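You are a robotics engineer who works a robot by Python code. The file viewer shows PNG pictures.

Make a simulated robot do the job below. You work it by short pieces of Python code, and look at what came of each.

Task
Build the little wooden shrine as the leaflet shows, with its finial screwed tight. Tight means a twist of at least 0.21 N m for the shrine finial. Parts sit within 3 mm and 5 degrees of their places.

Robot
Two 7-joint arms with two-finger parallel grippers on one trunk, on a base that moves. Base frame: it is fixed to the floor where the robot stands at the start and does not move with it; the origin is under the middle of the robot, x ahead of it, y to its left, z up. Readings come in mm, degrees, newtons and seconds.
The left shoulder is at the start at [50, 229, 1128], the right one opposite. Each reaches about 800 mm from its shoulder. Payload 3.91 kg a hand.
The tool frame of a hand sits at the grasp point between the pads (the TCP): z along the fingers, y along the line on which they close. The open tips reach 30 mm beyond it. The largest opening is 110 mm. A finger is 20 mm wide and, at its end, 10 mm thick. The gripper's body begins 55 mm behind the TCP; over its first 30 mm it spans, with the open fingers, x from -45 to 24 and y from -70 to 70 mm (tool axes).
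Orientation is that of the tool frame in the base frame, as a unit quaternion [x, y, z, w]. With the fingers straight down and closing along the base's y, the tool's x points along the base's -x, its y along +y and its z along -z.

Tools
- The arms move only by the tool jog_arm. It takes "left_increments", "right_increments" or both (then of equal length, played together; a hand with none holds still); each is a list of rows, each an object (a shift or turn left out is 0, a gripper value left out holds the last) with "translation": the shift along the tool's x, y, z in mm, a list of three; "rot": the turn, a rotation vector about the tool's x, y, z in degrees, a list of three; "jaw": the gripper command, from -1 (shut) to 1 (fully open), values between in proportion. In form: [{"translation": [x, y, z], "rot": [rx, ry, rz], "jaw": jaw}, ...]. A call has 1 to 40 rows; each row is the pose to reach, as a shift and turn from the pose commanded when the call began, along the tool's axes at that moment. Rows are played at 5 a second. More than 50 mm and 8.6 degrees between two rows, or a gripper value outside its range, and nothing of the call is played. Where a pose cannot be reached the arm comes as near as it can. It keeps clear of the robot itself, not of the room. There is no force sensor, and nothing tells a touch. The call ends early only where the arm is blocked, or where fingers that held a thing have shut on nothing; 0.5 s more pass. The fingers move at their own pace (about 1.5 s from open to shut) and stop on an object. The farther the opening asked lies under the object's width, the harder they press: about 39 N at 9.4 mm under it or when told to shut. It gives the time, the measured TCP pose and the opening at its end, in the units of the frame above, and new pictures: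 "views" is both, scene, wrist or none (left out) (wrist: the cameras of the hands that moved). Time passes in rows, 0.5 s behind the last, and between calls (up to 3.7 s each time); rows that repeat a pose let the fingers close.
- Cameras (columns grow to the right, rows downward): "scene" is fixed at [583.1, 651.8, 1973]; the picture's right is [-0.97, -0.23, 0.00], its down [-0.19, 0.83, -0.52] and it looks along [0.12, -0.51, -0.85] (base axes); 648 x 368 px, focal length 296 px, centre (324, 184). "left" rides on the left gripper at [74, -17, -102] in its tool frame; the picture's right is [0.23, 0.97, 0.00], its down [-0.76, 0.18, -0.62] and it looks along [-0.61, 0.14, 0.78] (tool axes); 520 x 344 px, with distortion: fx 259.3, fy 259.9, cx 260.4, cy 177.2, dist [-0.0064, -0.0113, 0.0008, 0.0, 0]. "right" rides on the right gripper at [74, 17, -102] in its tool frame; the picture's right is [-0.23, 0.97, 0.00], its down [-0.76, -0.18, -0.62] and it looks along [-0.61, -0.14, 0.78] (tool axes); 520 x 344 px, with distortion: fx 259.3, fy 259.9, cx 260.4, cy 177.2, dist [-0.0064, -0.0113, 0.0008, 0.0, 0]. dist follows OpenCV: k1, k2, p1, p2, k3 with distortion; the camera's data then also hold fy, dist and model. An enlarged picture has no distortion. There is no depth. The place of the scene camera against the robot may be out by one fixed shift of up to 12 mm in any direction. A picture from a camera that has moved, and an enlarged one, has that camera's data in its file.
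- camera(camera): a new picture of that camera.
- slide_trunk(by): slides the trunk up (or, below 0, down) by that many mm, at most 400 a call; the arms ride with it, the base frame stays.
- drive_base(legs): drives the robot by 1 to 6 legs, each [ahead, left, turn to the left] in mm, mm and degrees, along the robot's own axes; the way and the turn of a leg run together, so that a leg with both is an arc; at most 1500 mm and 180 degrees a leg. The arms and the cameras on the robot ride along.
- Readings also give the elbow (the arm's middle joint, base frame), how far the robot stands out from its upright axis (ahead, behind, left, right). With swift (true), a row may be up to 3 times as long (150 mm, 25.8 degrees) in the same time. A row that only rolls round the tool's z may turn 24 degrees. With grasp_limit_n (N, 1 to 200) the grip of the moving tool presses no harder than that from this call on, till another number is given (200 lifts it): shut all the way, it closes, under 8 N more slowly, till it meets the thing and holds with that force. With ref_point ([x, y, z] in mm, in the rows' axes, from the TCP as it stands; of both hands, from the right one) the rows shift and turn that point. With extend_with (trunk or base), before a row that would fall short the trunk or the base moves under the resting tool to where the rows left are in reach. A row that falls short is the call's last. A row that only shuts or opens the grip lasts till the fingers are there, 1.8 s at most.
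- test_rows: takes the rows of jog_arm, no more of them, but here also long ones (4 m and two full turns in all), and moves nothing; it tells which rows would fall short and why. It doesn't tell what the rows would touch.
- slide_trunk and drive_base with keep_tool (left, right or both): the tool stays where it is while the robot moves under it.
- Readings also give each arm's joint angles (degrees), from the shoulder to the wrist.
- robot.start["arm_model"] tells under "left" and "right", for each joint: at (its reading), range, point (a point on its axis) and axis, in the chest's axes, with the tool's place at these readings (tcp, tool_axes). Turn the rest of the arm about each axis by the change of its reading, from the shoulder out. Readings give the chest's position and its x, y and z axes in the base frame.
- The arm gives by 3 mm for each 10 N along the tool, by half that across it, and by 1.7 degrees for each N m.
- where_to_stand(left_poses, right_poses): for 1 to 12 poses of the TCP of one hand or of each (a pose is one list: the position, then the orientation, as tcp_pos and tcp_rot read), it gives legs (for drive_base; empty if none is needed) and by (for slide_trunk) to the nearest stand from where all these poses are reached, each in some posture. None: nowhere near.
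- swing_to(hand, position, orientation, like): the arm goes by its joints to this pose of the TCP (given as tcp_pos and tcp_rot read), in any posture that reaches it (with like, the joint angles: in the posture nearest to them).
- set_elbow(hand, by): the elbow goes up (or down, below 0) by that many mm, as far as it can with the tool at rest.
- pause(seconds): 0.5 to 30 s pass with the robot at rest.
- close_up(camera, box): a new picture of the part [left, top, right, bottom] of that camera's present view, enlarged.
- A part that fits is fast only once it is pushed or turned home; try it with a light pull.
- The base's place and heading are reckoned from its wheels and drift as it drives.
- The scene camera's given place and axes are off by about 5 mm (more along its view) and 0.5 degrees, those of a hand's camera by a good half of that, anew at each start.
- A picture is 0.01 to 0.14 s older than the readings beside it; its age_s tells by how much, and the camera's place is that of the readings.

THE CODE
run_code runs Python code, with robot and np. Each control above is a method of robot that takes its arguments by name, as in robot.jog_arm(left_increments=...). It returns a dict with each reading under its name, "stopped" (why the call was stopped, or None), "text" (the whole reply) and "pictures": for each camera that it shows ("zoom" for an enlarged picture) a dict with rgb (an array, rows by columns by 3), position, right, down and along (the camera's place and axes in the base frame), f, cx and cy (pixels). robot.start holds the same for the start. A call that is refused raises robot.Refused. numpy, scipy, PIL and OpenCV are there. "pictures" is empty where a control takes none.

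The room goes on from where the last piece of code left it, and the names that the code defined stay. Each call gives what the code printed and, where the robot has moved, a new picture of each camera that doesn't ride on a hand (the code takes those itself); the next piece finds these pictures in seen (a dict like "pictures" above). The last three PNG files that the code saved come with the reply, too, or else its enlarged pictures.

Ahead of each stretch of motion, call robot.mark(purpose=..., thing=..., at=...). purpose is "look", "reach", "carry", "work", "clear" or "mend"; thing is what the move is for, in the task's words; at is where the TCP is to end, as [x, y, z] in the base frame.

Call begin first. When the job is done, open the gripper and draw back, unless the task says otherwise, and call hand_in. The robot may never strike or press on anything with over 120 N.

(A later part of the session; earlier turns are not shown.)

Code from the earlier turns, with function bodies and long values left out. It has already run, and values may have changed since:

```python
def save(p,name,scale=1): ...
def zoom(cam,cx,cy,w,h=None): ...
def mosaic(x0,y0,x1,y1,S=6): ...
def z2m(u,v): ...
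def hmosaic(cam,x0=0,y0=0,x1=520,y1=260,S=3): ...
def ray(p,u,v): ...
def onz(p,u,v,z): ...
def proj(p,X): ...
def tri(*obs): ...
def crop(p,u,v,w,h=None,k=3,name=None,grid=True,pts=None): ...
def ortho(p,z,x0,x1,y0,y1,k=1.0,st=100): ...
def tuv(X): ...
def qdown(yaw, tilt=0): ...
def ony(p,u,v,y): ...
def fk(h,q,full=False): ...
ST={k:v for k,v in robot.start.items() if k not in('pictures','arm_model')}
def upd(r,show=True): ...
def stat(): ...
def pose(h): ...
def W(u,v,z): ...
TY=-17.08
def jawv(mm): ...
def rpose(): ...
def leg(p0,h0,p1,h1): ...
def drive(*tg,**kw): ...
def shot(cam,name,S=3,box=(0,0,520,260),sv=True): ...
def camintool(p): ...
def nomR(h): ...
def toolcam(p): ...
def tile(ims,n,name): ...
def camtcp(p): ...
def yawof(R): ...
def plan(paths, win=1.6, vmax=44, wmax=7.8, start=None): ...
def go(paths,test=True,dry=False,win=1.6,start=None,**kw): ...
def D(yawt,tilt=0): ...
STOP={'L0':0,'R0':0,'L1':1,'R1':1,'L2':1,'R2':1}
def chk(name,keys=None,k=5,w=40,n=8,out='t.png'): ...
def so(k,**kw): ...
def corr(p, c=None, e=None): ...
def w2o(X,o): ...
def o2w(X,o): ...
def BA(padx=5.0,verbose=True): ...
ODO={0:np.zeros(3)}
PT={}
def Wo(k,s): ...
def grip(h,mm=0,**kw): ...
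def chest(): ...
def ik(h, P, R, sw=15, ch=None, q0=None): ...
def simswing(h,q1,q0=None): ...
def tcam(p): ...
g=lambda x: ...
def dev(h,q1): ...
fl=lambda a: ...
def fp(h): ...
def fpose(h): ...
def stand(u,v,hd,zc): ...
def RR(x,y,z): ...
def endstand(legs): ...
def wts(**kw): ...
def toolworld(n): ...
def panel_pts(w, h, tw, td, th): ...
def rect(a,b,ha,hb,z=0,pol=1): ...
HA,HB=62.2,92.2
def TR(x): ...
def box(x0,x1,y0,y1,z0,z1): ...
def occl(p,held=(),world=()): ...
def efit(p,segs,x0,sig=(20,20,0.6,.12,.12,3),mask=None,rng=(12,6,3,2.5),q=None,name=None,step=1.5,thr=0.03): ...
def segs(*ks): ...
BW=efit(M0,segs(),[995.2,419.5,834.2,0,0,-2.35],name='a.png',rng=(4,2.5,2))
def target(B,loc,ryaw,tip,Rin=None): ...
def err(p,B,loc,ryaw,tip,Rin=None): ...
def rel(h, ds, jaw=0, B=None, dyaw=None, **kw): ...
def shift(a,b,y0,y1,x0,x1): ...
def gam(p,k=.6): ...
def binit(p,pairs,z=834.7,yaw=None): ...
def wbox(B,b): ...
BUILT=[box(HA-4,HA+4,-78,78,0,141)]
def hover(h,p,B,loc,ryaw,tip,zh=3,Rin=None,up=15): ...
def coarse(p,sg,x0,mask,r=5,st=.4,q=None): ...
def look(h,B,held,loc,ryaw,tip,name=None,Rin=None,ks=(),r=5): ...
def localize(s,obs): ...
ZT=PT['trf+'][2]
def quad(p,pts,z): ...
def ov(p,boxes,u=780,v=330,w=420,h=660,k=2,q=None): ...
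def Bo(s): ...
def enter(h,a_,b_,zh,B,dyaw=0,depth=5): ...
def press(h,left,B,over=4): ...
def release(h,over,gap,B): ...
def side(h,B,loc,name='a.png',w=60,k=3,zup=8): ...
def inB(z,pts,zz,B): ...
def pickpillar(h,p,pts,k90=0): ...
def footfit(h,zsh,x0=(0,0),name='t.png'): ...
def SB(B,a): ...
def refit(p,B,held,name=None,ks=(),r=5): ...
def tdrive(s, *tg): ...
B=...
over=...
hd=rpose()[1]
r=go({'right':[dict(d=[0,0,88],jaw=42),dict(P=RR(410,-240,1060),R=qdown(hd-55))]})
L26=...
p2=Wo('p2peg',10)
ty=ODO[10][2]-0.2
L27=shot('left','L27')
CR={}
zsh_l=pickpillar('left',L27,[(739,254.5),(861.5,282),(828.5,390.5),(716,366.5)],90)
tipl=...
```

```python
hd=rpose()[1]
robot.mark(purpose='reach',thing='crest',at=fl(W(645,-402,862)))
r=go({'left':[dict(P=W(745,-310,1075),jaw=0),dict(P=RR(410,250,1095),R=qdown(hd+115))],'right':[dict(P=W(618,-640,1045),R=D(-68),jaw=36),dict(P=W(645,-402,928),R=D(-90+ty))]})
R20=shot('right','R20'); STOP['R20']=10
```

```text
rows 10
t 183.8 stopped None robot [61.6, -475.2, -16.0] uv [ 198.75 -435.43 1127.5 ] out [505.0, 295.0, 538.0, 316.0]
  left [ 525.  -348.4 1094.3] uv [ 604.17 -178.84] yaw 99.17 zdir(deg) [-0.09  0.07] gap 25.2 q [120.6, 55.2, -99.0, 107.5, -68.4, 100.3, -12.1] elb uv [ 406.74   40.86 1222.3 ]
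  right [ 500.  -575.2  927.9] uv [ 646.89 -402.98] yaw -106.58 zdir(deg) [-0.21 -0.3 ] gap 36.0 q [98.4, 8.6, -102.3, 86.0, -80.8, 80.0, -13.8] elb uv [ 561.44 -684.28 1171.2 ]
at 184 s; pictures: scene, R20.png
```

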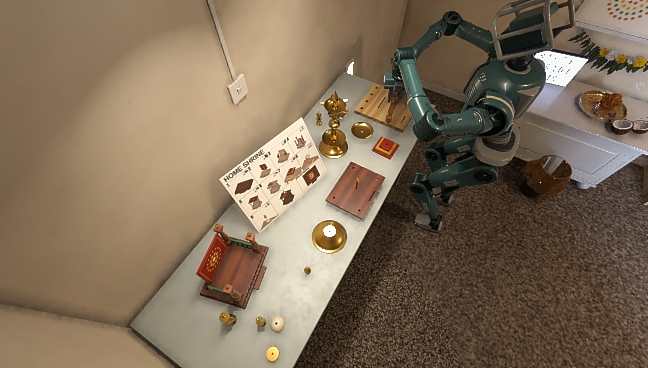

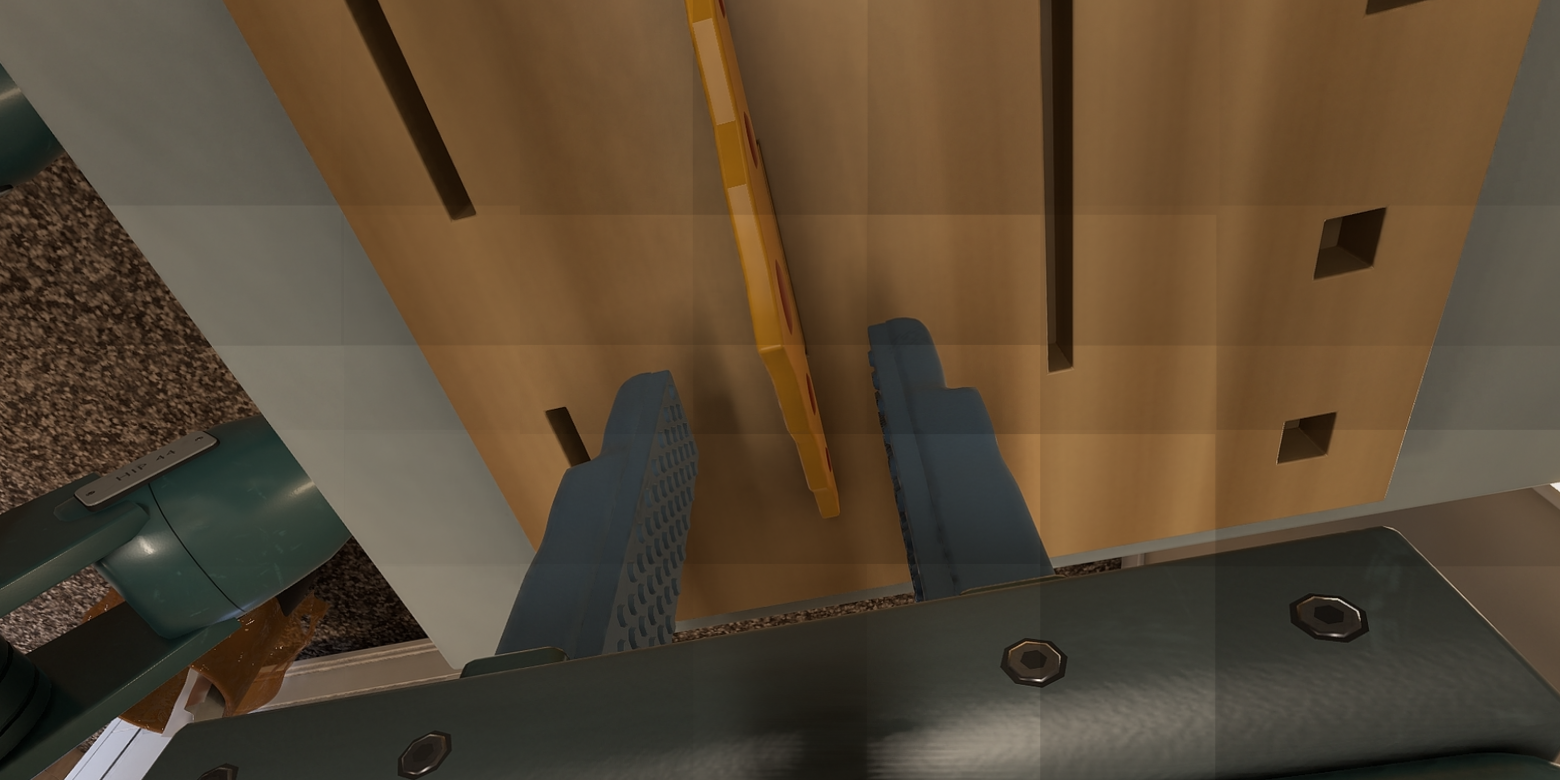

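```python
q=corr(R20)
pk=(onz(q,758,350,875.5)+onz(q,781,345,875.5))/2; ft=(onz(q,823,518,835)+onz(q,839,515,835))/2; s0,s1=onz(q,759,138,ZT),onz(q,808,354,ZT)
print(tuv(pk),tuv(ft),tuv(s0),tuv(s1)); dd=pk-ft; cy=np.degrees(np.arctan2(-dd[0],dd[1])); print(cy,TY+ty)
cc=W(tuv(pk)[0],(tuv(s0)[1]+tuv(s1)[1])/2,0); cy=(cy+TY+ty)/2
go({'right':[dict(P=cc+[0,0,902],R=qdown(cy-90),jaw=36,v=30),dict(P=cc+[0,0,864],v=18)]},start={'right':camtcp(R20)})
P,_=fp('right'); zs_c=P[2]-ZT
R21=shot('right','R21',sv=False); ov(R21,[box(-80,80,-2.8,2.8,zs_c-12,zs_c),box(0,0,-2.8,2.8,zs_c-52.5,zs_c)],w=300).save('a.png')
```

```text
[ 643.64 -402.86  875.5 ] [ 644.95 -482.92  835.  ] [ 647.5  -372.71  822.96] [ 648.   -431.71  822.96]
-16.140579151305303 -16.352787761369296
rows 5
t 185.3 stopped None robot [61.6, -475.2, -16.0] uv [ 198.23 -436.11 1126.5 ] out [502.0, 295.0, 538.0, 314.0]
  left [ 525.1 -348.7 1094.4] uv [ 604.36 -179.1 ] yaw 99.17 zdir(deg) [-0.09  0.07] gap 25.2 q [120.7, 55.2, -98.9, 107.4, -68.4, 100.3, -12.2] elb uv [ 406.74   40.86 1222.3 ]
  right [ 498.3 -574.7  862.8] uv [ 645.12 -403.  ] yaw -106.10 zdir(deg) [0.09 0.07] gap 36.0 q [93.1, 7.6, -107.6, 85.2, -85.3, 73.1, -13.3] elb uv [ 561.6  -680.05 1140.8 ]
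right P [ 497.79 -573.93  862.57] uv [ 644.4  -402.41] yaw -106.11 tilt [0.09 0.08]
at 185 s; pictures: scene, a.png
```

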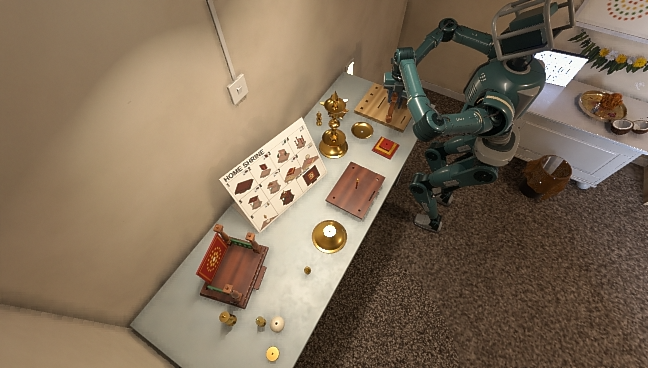

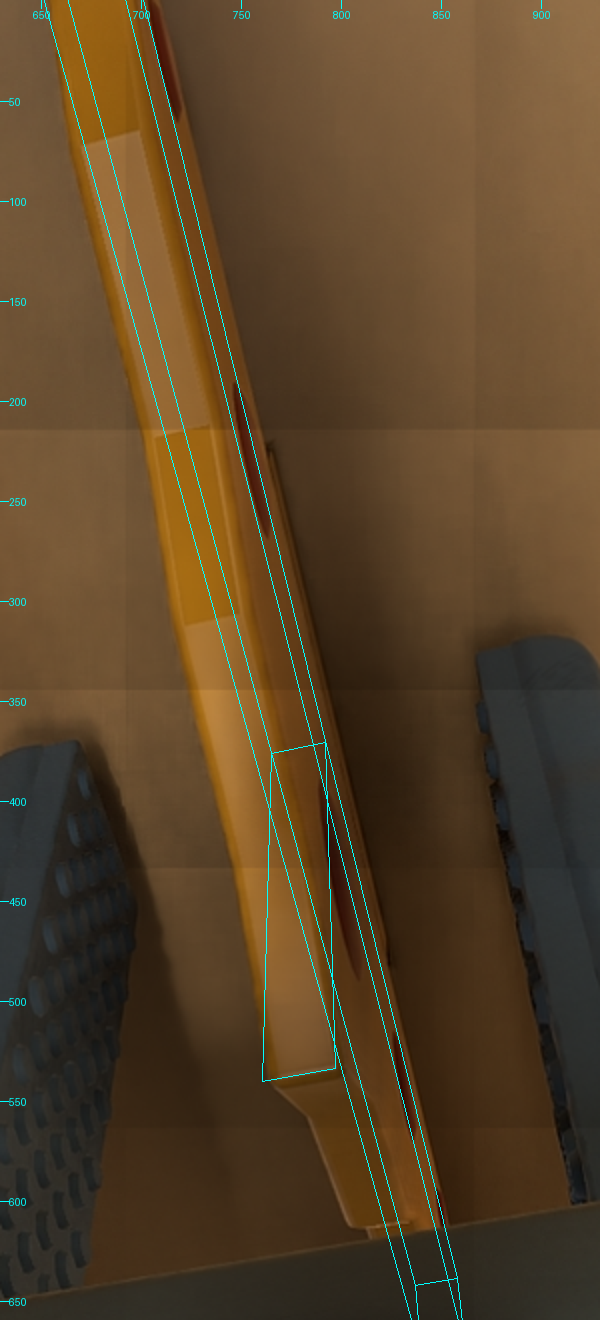

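```python
r=robot.jog_arm(right_increments=[{'translation':[0,.7,0],'jaw':-1}]*3); upd(r,False); P2,_=fp('right'); zs_c=(P[2]+P2[2])/2-ZT; print(ST['right_finger_gap'],zs_c)
R22=shot('right','R22',sv=False)
robot.mark(purpose='carry',thing='crest',at=[916,423,1034])
go({'right':[dict(d=[0,0,14],v=7,jaw=0),dict(d=[0,0,30],v=25)]})
R23=shot('right','R23',sv=False); CB=[box(-80,80,-2.8,2.8,zs_c-12,zs_c),box(0,0,-2.8,2.8,zs_c-52.5,zs_c)]
zc=shot('right','z',S=6,box=(200,20,290,130),sv=False)
tile([ov(R22,CB,w=300,k=1.5),ov(R23,CB,w=300,k=1.5),crop(gam(zc,.7),330,400,160,330,k=3)],3,'t.png')
```

```text
right P [ 498.19 -574.12  862.56] uv [ 644.84 -402.48] yaw -106.12 tilt [0.1  0.09]
5.3 39.603823097839495
rows 5
t 188.0 stopped None robot [61.6, -475.2, -16.0] uv [ 198.17 -436.24 1126.4 ] out [503.0, 295.0, 538.0, 317.0]
  left [ 525.  -348.7 1094.3] uv [ 604.26 -179.12] yaw 99.17 zdir(deg) [-0.09  0.07] gap 25.2 q [120.6, 55.2, -98.9, 107.4, -68.4, 100.3, -12.2] elb uv [ 406.74   40.86 1222.3 ]
  right [ 497.5 -574.8  907.7] uv [ 644.38 -403.33] yaw -106.26 zdir(deg) [0.09 0.07] gap 5.3 q [97.2, 8.6, -104.4, 86.7, -81.9, 77.1, -13.5] elb uv [ 561.1  -685.22 1162.3 ]
at 188 s; pictures: scene, t.png
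```

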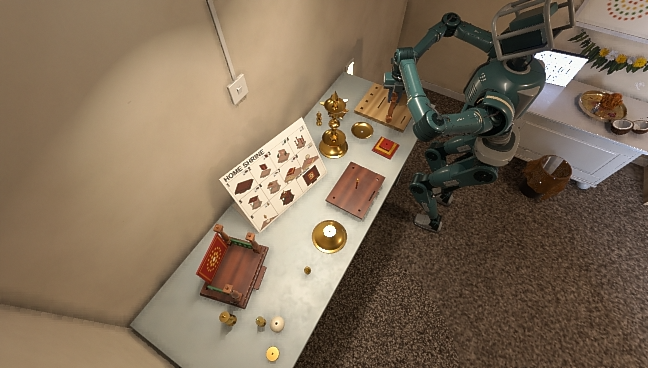

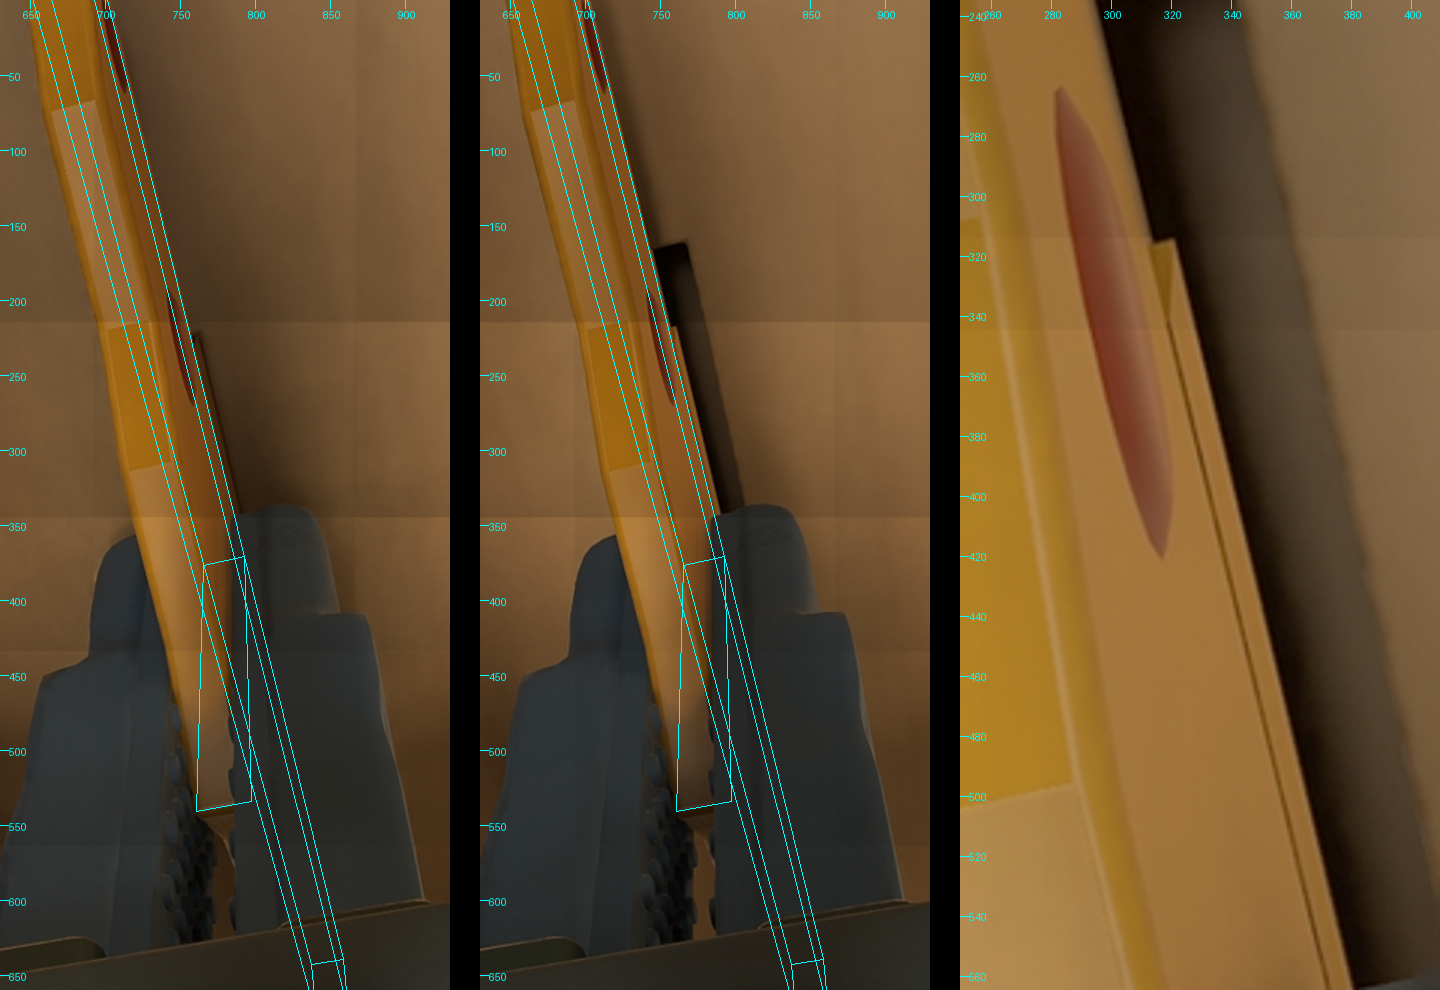

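```python
tc_=tcam(zc); print(onz(tc_,319,342,zs_c),[onz(tc_,321,314,zs_c+d) for d in (8,9,10)])
hd=rpose()[1]
r=go({'right':[dict(d=[-10,-15,40],jaw=0),dict(P=RR(420,-330,1090),R=qdown(hd-95))]})
if r:
    robot.mark(purpose='carry',thing='pillar',at=[1058,550,979])
    tdrive(10,(198,415,-28))
    L28=shot('left','L28'); STOP.update(L28=11)
```

```text
[28.19  3.04 39.6 ] [array([28.22,  3.08, 47.6 ]), array([27.94,  2.99, 48.6 ]), array([27.65,  2.9 , 49.6 ])]
rows 11
t 190.5 stopped None robot [61.6, -475.2, -16.0] uv [ 199.46 -435.   1127.3 ] out [482.0, 295.0, 538.0, 565.0]
  left [ 525.1 -348.7 1094.3] uv [ 604.36 -179.1 ] yaw 99.17 zdir(deg) [-0.09  0.07] gap 25.2 q [120.6, 55.2, -99.0, 107.5, -68.4, 100.3, -12.2] elb uv [ 406.74   40.86 1222.3 ]
  right [ 374. -910. 1089.] uv [ 624.78 -760.02] yaw -110.62 zdir(deg) [0.25 0.04] gap 5.3 q [119.2, 64.5, -98.7, 102.7, -73.8, 104.2, -46.1] elb uv [ 390.68 -932.06 1199.9 ]
legs [[-204.64  850.48  -28.14]]
t 198.3 stopped None robot [319.0, 356.2, -43.9] uv [ 200.51  434.56 1127.3 ] out [482.0, 295.0, 537.0, 565.0]
  left [ 786.8  251.6 1094.2] uv [678.2  471.59] yaw 71.13 zdir(deg) [-0.16  0.03] gap 25.2 q [120.6, 55.2, -99.0, 107.5, -68.5, 100.2, -12.2] elb uv [ 606.96  757.27 1224.2 ]
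  right [ 392.9 -173.8 1088.2] uv [426.62 -50.74] yaw -138.53 zdir(deg) [ 0.25 -0.03] gap 5.3 q [119.2, 64.4, -98.7, 102.7, -73.8, 104.2, -46.0] elb uv [ 142.08  -94.02 1200.  ]
at 198 s; pictures: scene, L28.png
```

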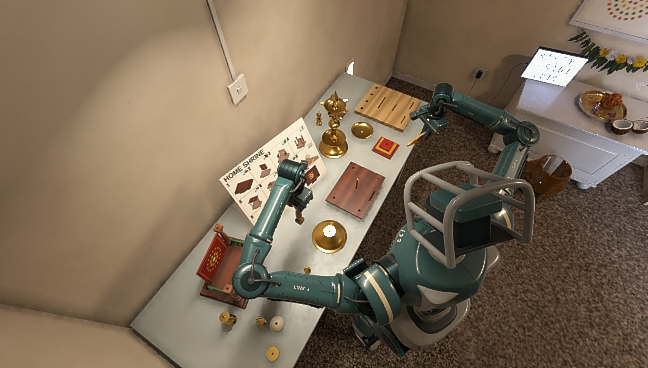

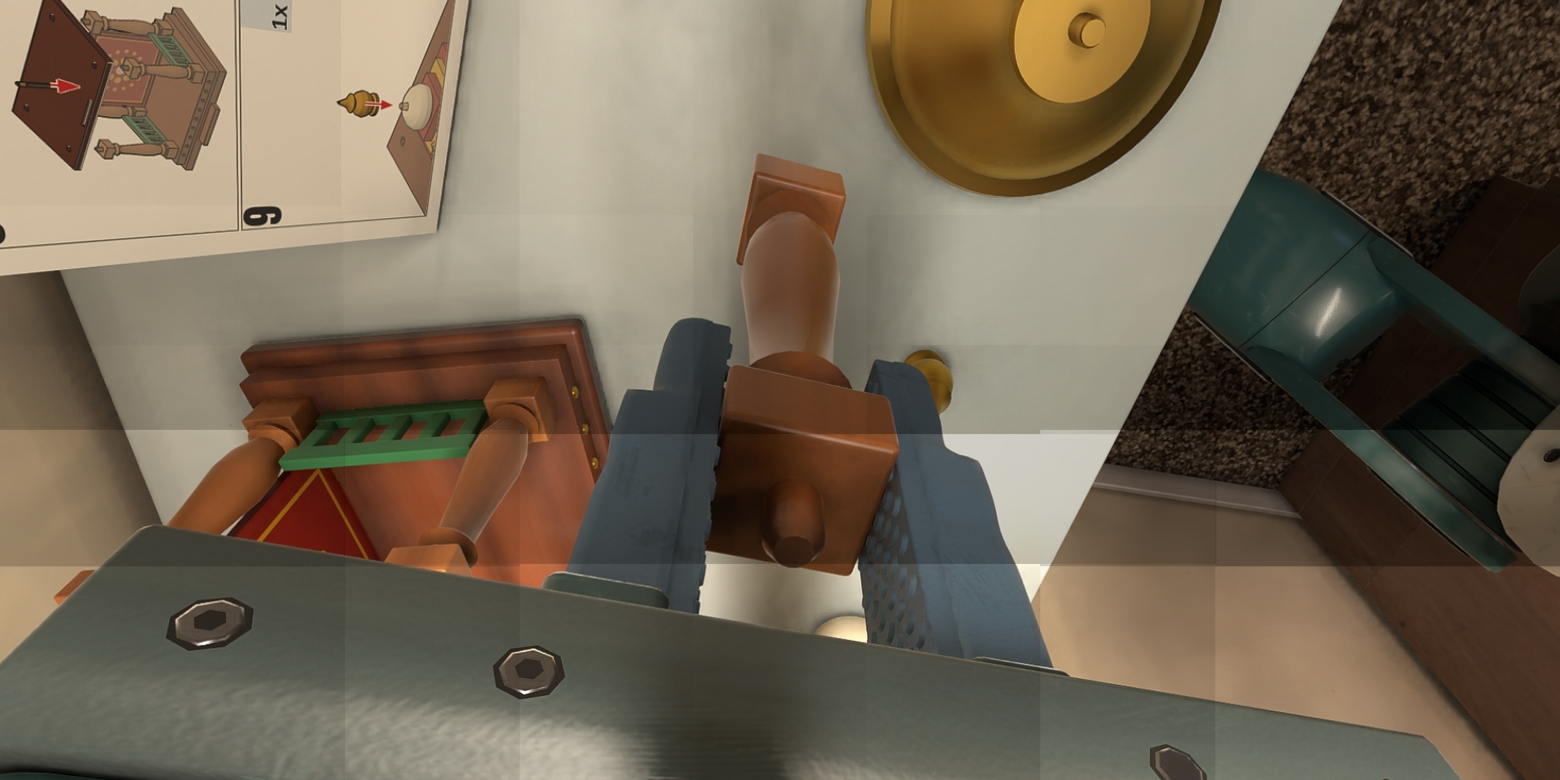

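```python
localize(11,[(L28,'stud',(1091,33)),(L28,'Cb-',(240,384)),(L28,'Cf-',(556,359))]); B=Bo(11); print(B)
PIL=[box(-13,13,-13,13,-6,zsh_l)]; B=refit(L28,B,PIL,'b.png',ks=('top',),r=0)
tip=(footfit('left',zsh_l)+tipl)/2; print(tip)
loc=np.array([HA,HB,0]); T=lambda a: target(B,np.array(a,float),90,tip)[0]; R=qdown(B[5]+90)
print(ik('left',T(loc+[3,20,70]),R,10))
robot.mark(purpose='carry',thing='pillar',at=fl(SB(B,loc+[0,0,zsh_l])))
r=go({'left':[dict(P=T([-135,-30,100]),R=R,jaw=0),dict(P=T([-15,25,95]),v=36),dict(P=T([15,112,85]),v=32),dict(P=T([66,112,60]),v=26),dict(P=T([65,100,14]),v=20),dict(P=T([64.5,96,4]),v=8)]})
if r: p,B,e=look('left',B,PIL,loc,90,tip,'b.png',r=0); save(p,'a.png')
```

```text
odo [20.28 29.36  1.77] res [-0.6  0.1 -0.8  0.3  2.2 -0.7]
[996.09 458.69 834.12   0.     0.    -0.6 ]
fit [996.11 458.03 834.7   -0.     0.    -0.7 ] n 52 med 0.02
fit [  0.5    0.83 144.44  -0.    -0.     0.09] n 72 med 0.20
[  0.5    0.64 157.44]
(array([-37.15, 109.82,  35.1 ,  50.18, -75.53,  97.17, -73.98]), np.float64(569.3721492962408), array([ 773.34,  636.75, 1209.71]))
rows 19
t 202.4 stopped None robot [319.1, 356.3, -43.9] uv [ 200.42  434.84 1127.2 ] out [488.0, 295.0, 713.0, 565.0]
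  left [1062.9  553.7  996.4] uv [853.4  841.46] yaw 89.03 zdir(deg) [0.16 0.16] gap 25.2 q [109.7, 78.0, -104.1, 56.6, -89.6, 96.5, -69.0] elb uv [ 552.05  848.46 1149.6 ]
  right [ 392.9 -173.5 1088.4] uv [426.53 -50.45] yaw -138.53 zdir(deg) [ 0.25 -0.03] gap 5.3 q [119.2, 64.4, -98.7, 102.7, -73.8, 104.2, -46.0] elb uv [ 140.52  -94.39 1200.6 ]
fit [995.7  457.99 834.27  -0.01  -0.01  -0.73] n 40 med 0.04
tip error (a,b,z) [2.49 4.63 3.4 ] yaw err -0.28 tilt [0.08 0.02]
at 202 s; pictures: scene, t.png, b.png, a.png
```

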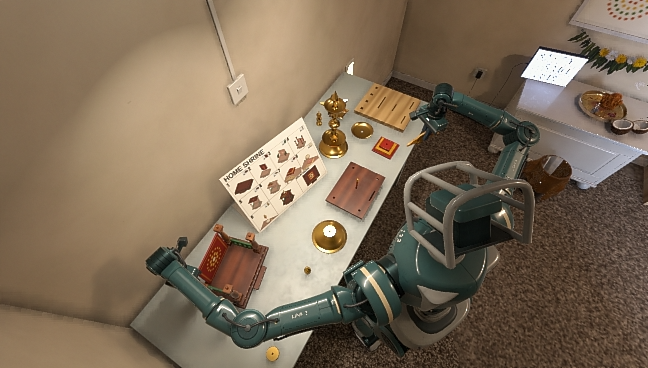

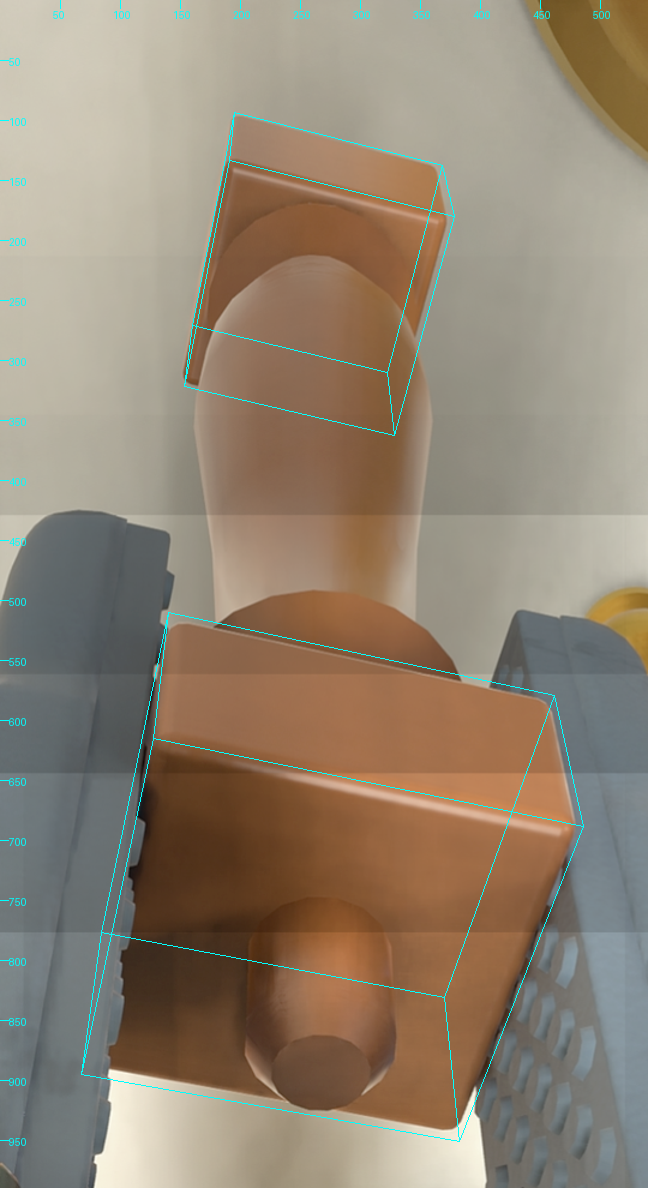

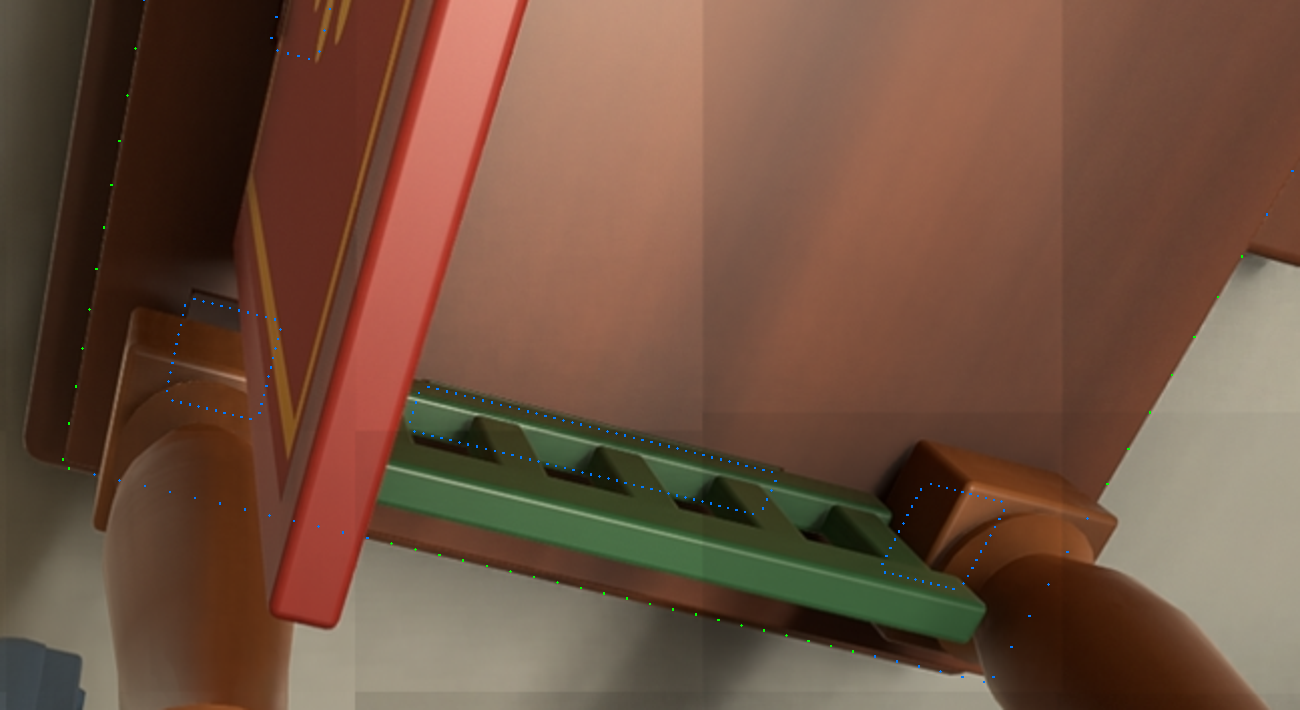

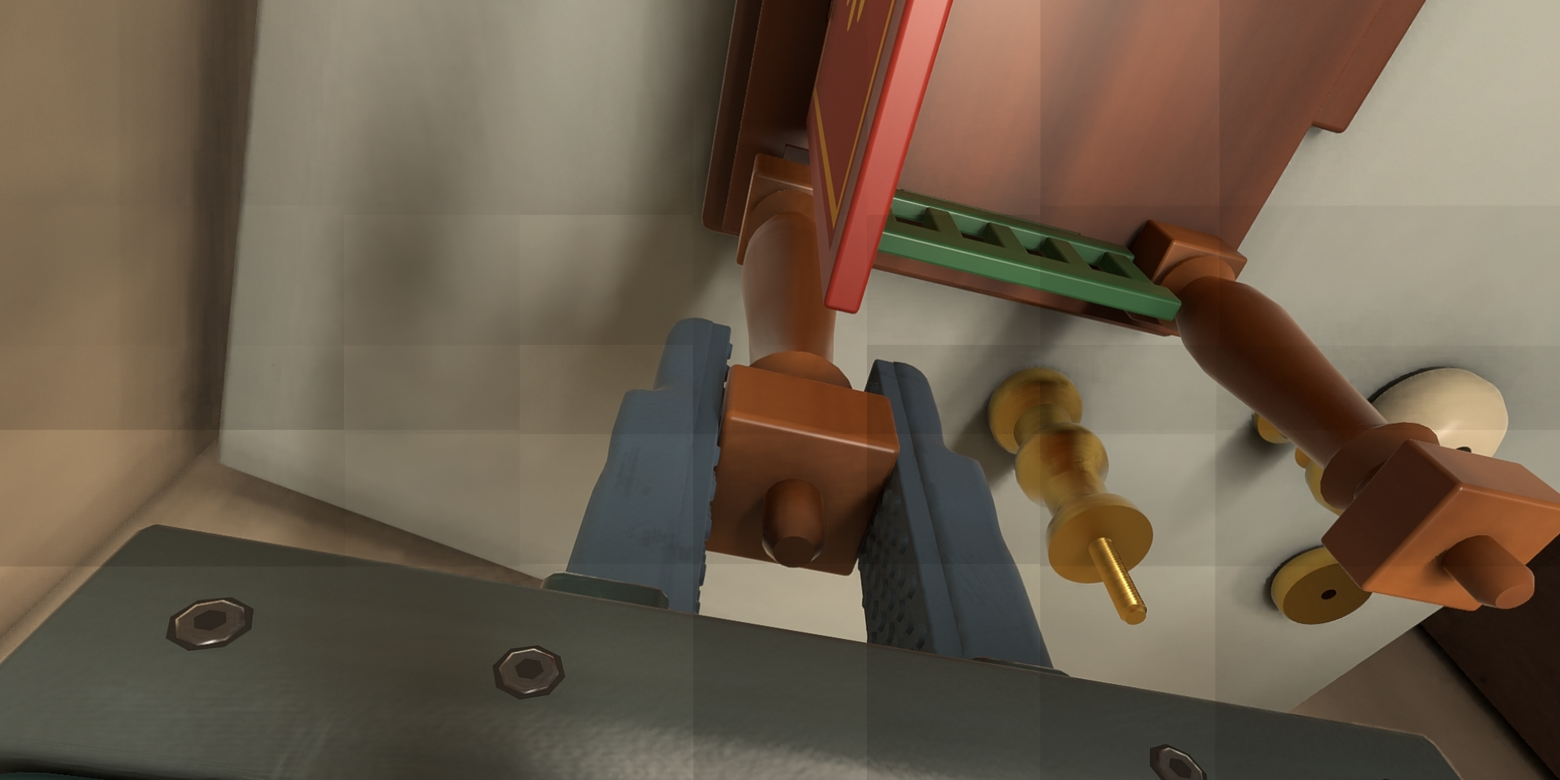

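```python
zz=shot('left','z',S=6,box=(240,30,415,110),sv=False); zg=gam(zz,.5)
FE=[(HA+7.8,HB-7.8,0),(31,HB-3.75,0),(-31,HB-3.75,0)]
mp=[proj(corr(zz),SB(B,a)) for a in FE]+[proj(tcam(zz),np.array([tip[0]+12.9,tip[1]-12.9,zsh_l]))]
tile([crop(zg,*m,90,k=7,pts=[m]) for m in mp],2,'t.png'); print(mp)
```

```text
[array([124.33, 113.79]), array([358.04, 201.05]), array([718.26, 290.6 ]), array([ 74.33, 123.97])]
at 202 s; pictures: t.png
```

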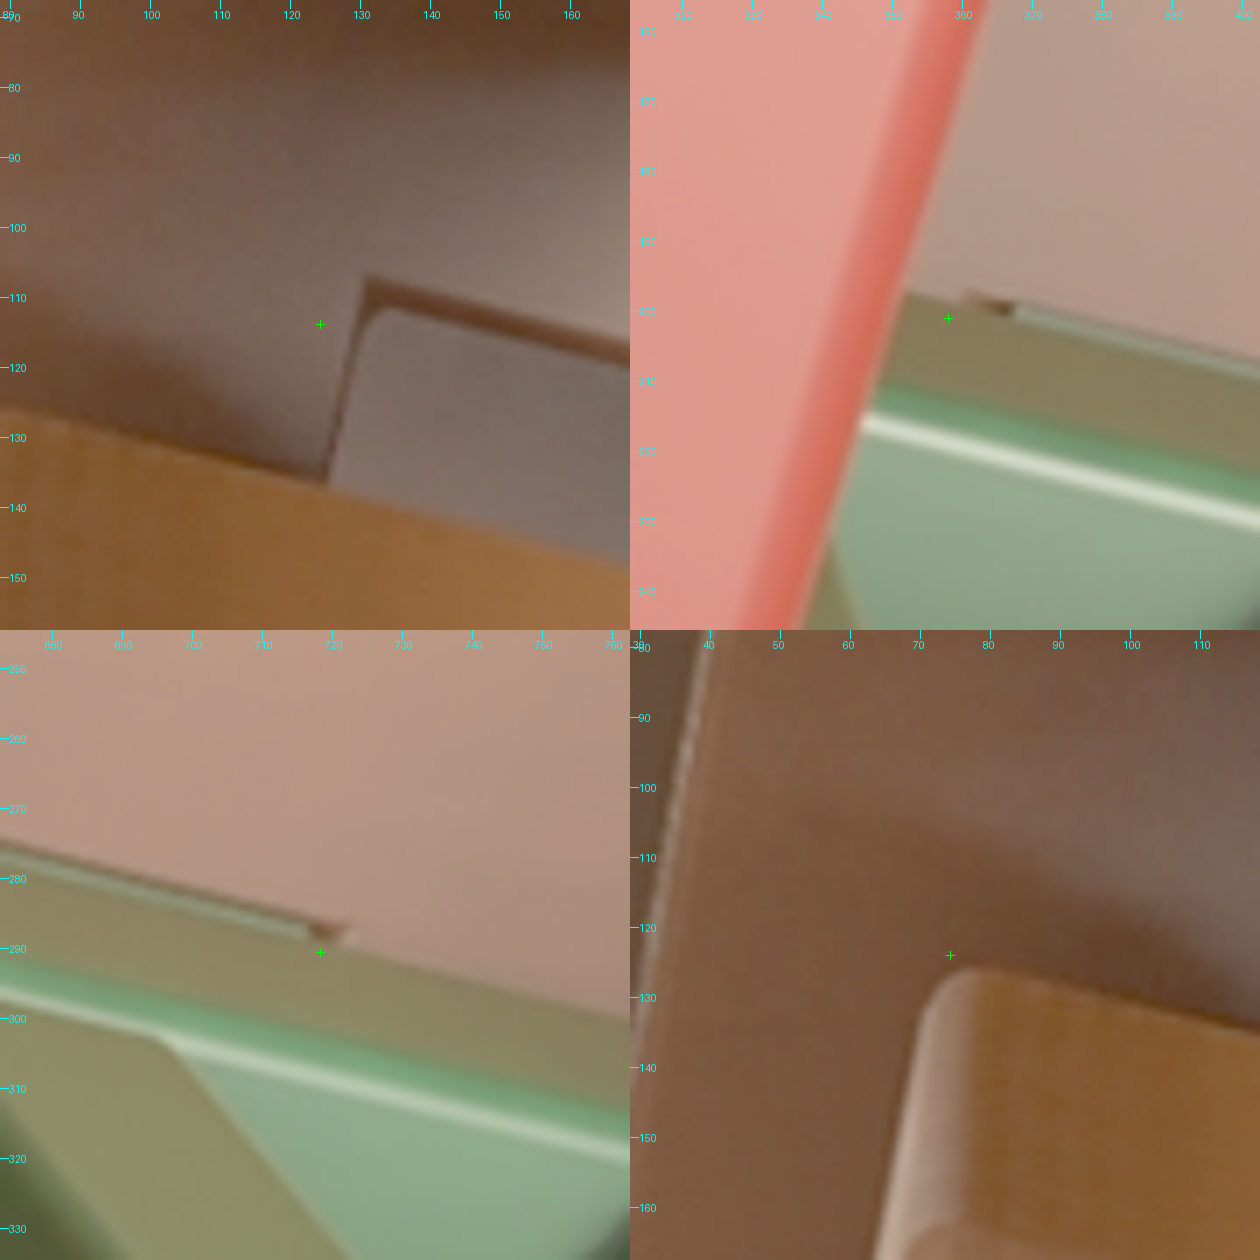

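```python
bias=inB(zz,[(130.5,106.3),(361,196.7),(723,286.3)],0,B)-np.array(FE); print(bias)
bias=np.array([-.55,-1.05,0]); tip[1]=.5; e=err(p,B,loc,90,tip)-bias
rel('left',[(-e[0]/2,-e[1]/2,-.4,.15),(-e[0],-e[1],-.8,.28)],B=B)
p,B,e=look('left',B,PIL,loc,90,tip,'b.png',r=0); print(e-bias)
zz=shot('left','z',S=6,box=(230,30,415,110),sv=False); zg=gam(zz,.5)
FE=[(84,114,0),(31,HB-3.75,0),(-31,HB-3.75,0)]
mp=[proj(corr(zz),SB(B,np.array(a)+bias)) for a in FE]
tile([crop(zg,*m,70,k=7,pts=[m]) for m in mp],3,'t.png')
```

```text
[[-0.68 -1.24  0.  ]
 [-0.25 -0.73  0.  ]
 [-0.44 -0.81  0.  ]]
tip error (a,b,z) [2.63 4.63 3.4 ] yaw err -0.28 tilt [0.08 0.02]
t 203.3 stopped None gap 25.2
left P [1061.03  548.2   994.03] uv [853.22 835.65] yaw 89.51 tilt [-0.    0.05]
fit [996.82 457.12 835.23   0.01   0.01  -0.79] n 21 med 0.10
tip error (a,b,z) [ 0.04 -0.46  1.88] yaw err 0.30 tilt [-0.05  0.03]
[0.59 0.59 1.88]
at 203 s; pictures: scene, b.png, t.png
```

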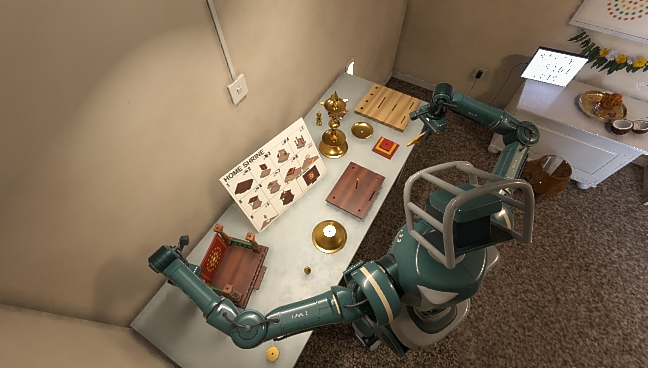

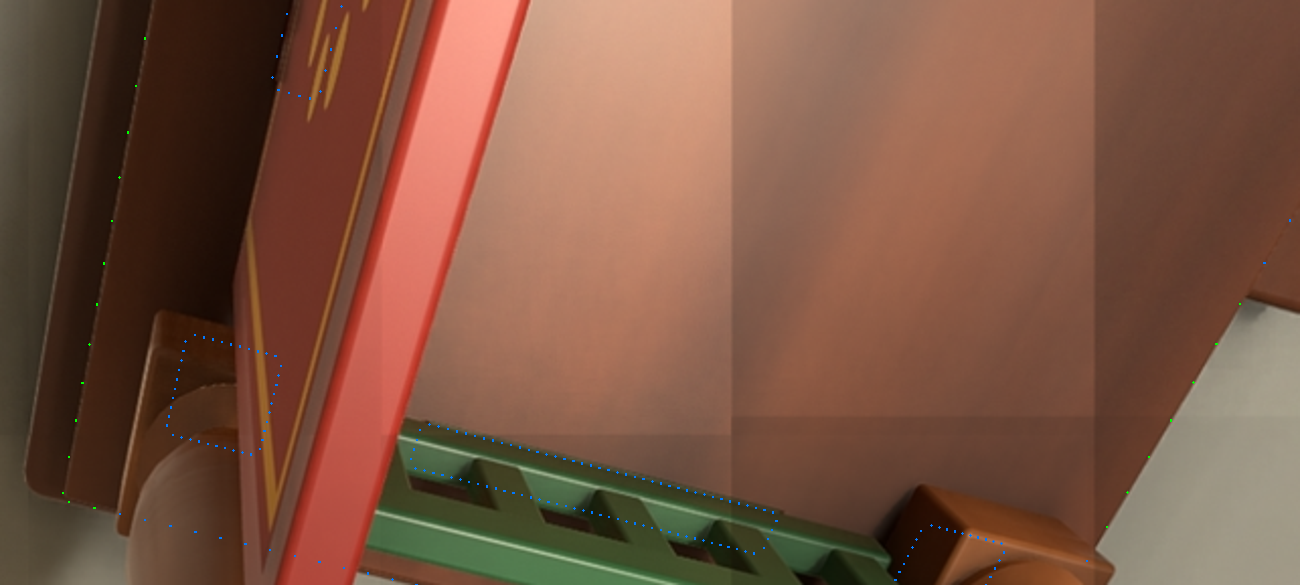

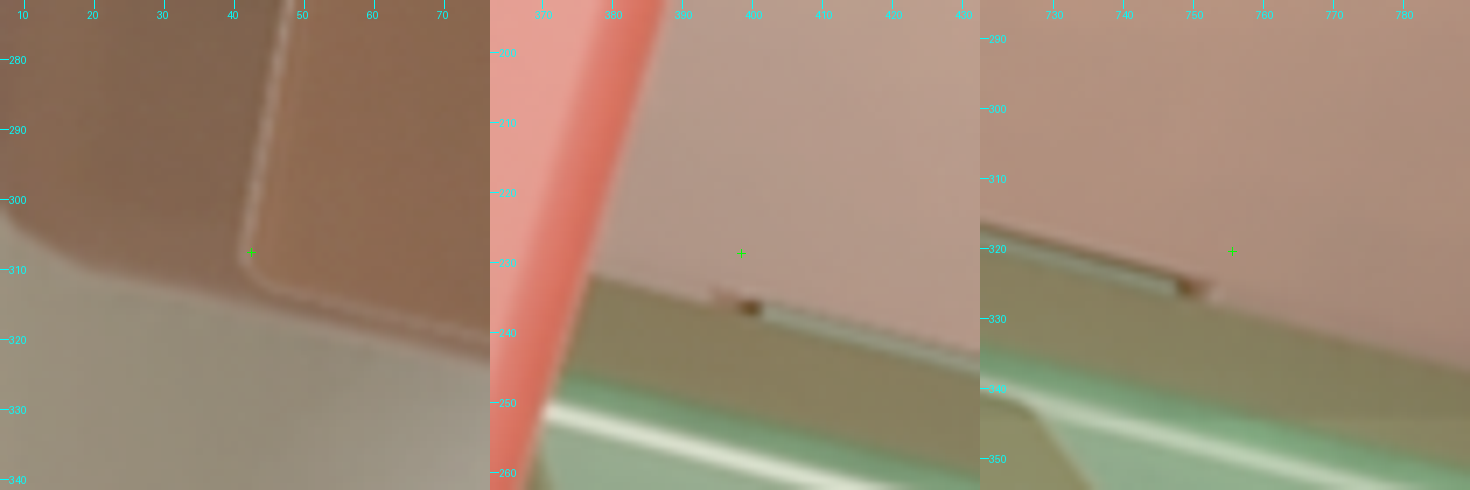

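```python
b2=(inB(zz,[(394,233.3),(753.3,324.7)],0,B)-np.array(FE[1:])).mean(0)+[-.2,-.28,0]; ee=e-b2; print(b2,ee)
P1,lag=enter('left',-ee[0],-ee[1],ee[2],B,dyaw=-.15)
if lag<2:
    robot.mark(purpose='work',thing='pillar',at=fl(P1-[0,0,8]))
    P2,over=press('left',P1[2]-zsh_l-834.9,B); print('shoulder z',P2[2]-zsh_l)
p,B,e=look('left',B,PIL,loc,90,tip,'b.png',r=0)
```

```text
[-0.49 -0.55  0.  ] [0.53 0.08 1.88]
t 204.3 stopped None gap 25.2
left P [1059.28  547.54  987.46] uv [851.75 834.51] yaw 89.55 tilt [0.06 0.22]
lag 0.3
t 205.1 stopped None gap 25.2
left P [1059.84  548.85  980.06] uv [851.9  835.92] yaw 89.51 tilt [0.22 0.15]
went 7.4 over 4.7
shoulder z 835.6193120878007
fit [997.46 457.96 835.36   0.01   0.01  -0.8 ] n 35 med 0.20
tip error (a,b,z) [ -0.89  -0.5  -12.19] yaw err 0.31 tilt [0.25 0.14]
at 205 s; pictures: scene, b.png
```

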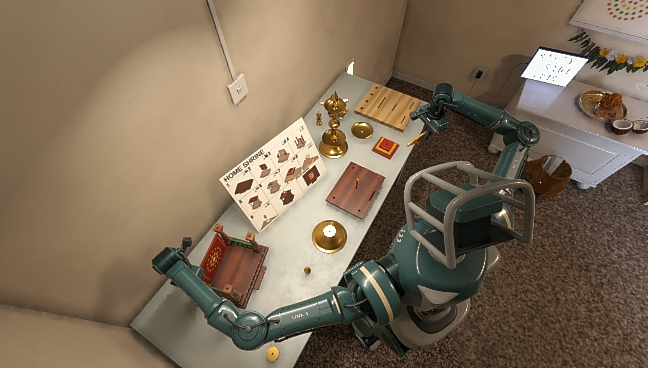

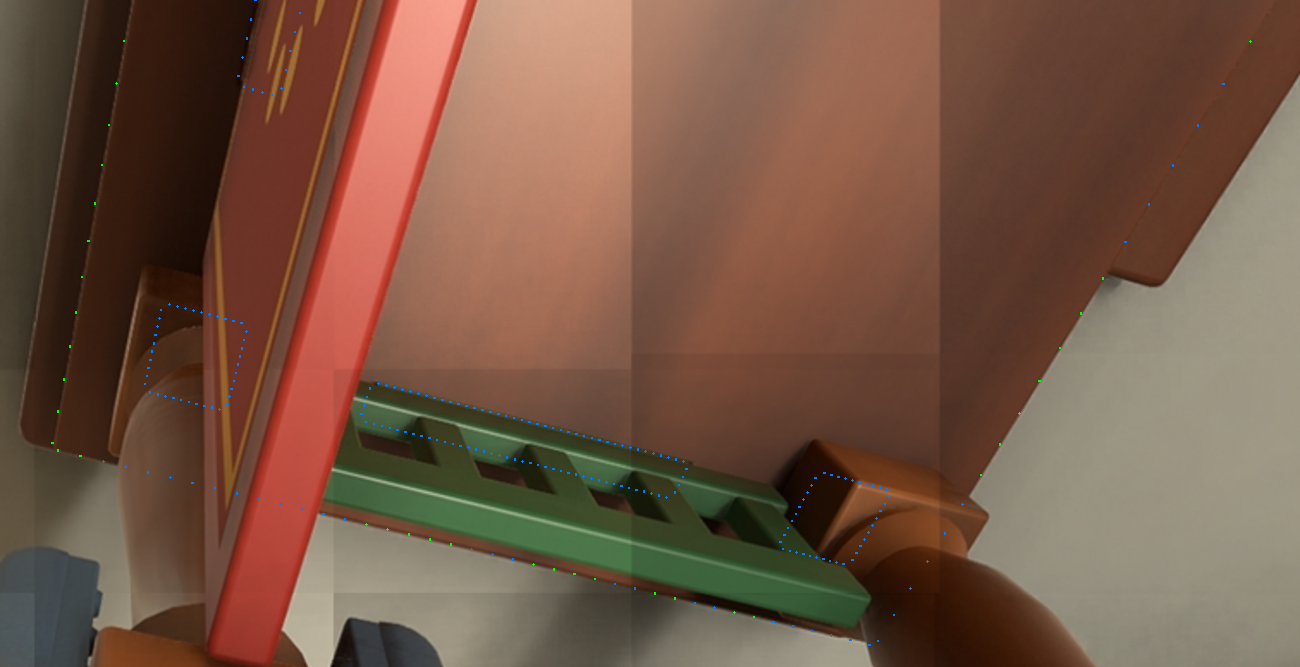

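```python
robot.mark(purpose='clear',thing='pillar',at=fl(P2+[0,0,90]))
release('left',over,44,B); BUILT.append(box(HA-13.5,HA+13.5,HB-13.5,HB+13.5,0,162))
rod=Wo('rod',11); ty=ODO[11][2]-0.1; print(rod,PT['rf+'])
robot.mark(purpose='reach',thing='roof',at=fl([rod[0],rod[1],872]))
r=go({'left':[dict(d=[0,0,92],jaw=44),dict(P=W(725,510,1072),R=D(97)),dict(P=[rod[0],rod[1],965],R=D(90+ty),jaw=36)]})
L29=shot('left','L29'); STOP['L29']=11
S17=shot('scene','S17',S=6,box=(180,205,288,320),sv=False); t,Rb=TR(BW)
pg=[proj(corr(S17),t+Rb.apply([a*HA,b*HB,162.2])) for a in(1,-1) for b in (1,-1)]
crop(S17,300,360,520,620,k=2,name='s.png',pts=pg); efit(S17,segs('top'),BW,rng=(4,2.5,2),mask=occl(S17,(),[wbox(BW,b) for b in BUILT]))
tile([crop(S17,*m,50,k=7,pts=[m]) for m in pg],4,'t.png')
```

```text
t 206.0 stopped None gap 44.4
left P [1061.19  548.22  978.44] uv [853.37 835.72] yaw 89.52 tilt [-0.28 -0.03]
[614.81 -15.37 905.11] [567.56  63.94 830.92]
rows 21
t 210.7 stopped None robot [319.1, 356.3, -43.9] uv [ 200.08  435.26 1127.4 ] out [542.0, 295.0, 295.0, 565.0]
  left [612.4 -15.  963.9] uv [589.8  165.53] yaw 74.40 zdir(deg) [ 0.3 -0.2] gap 36.2 q [101.4, 0.5, -100.7, 74.1, -76.5, 83.2, 10.1] elb uv [ 614.2   463.02 1186.1 ]
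  right [ 392.3 -173.6 1089.1] uv [425.99 -50.72] yaw -138.53 zdir(deg) [ 0.25 -0.03] gap 5.3 q [119.2, 64.4, -98.7, 102.7, -73.8, 104.2, -46.0] elb uv [ 138.18  -95.63 1198.7 ]
fit [995.31 421.45 834.12   0.01  -0.02  -2.37] n 84 med 0.01
at 211 s; pictures: scene, L29.png, s.png, t.png
```

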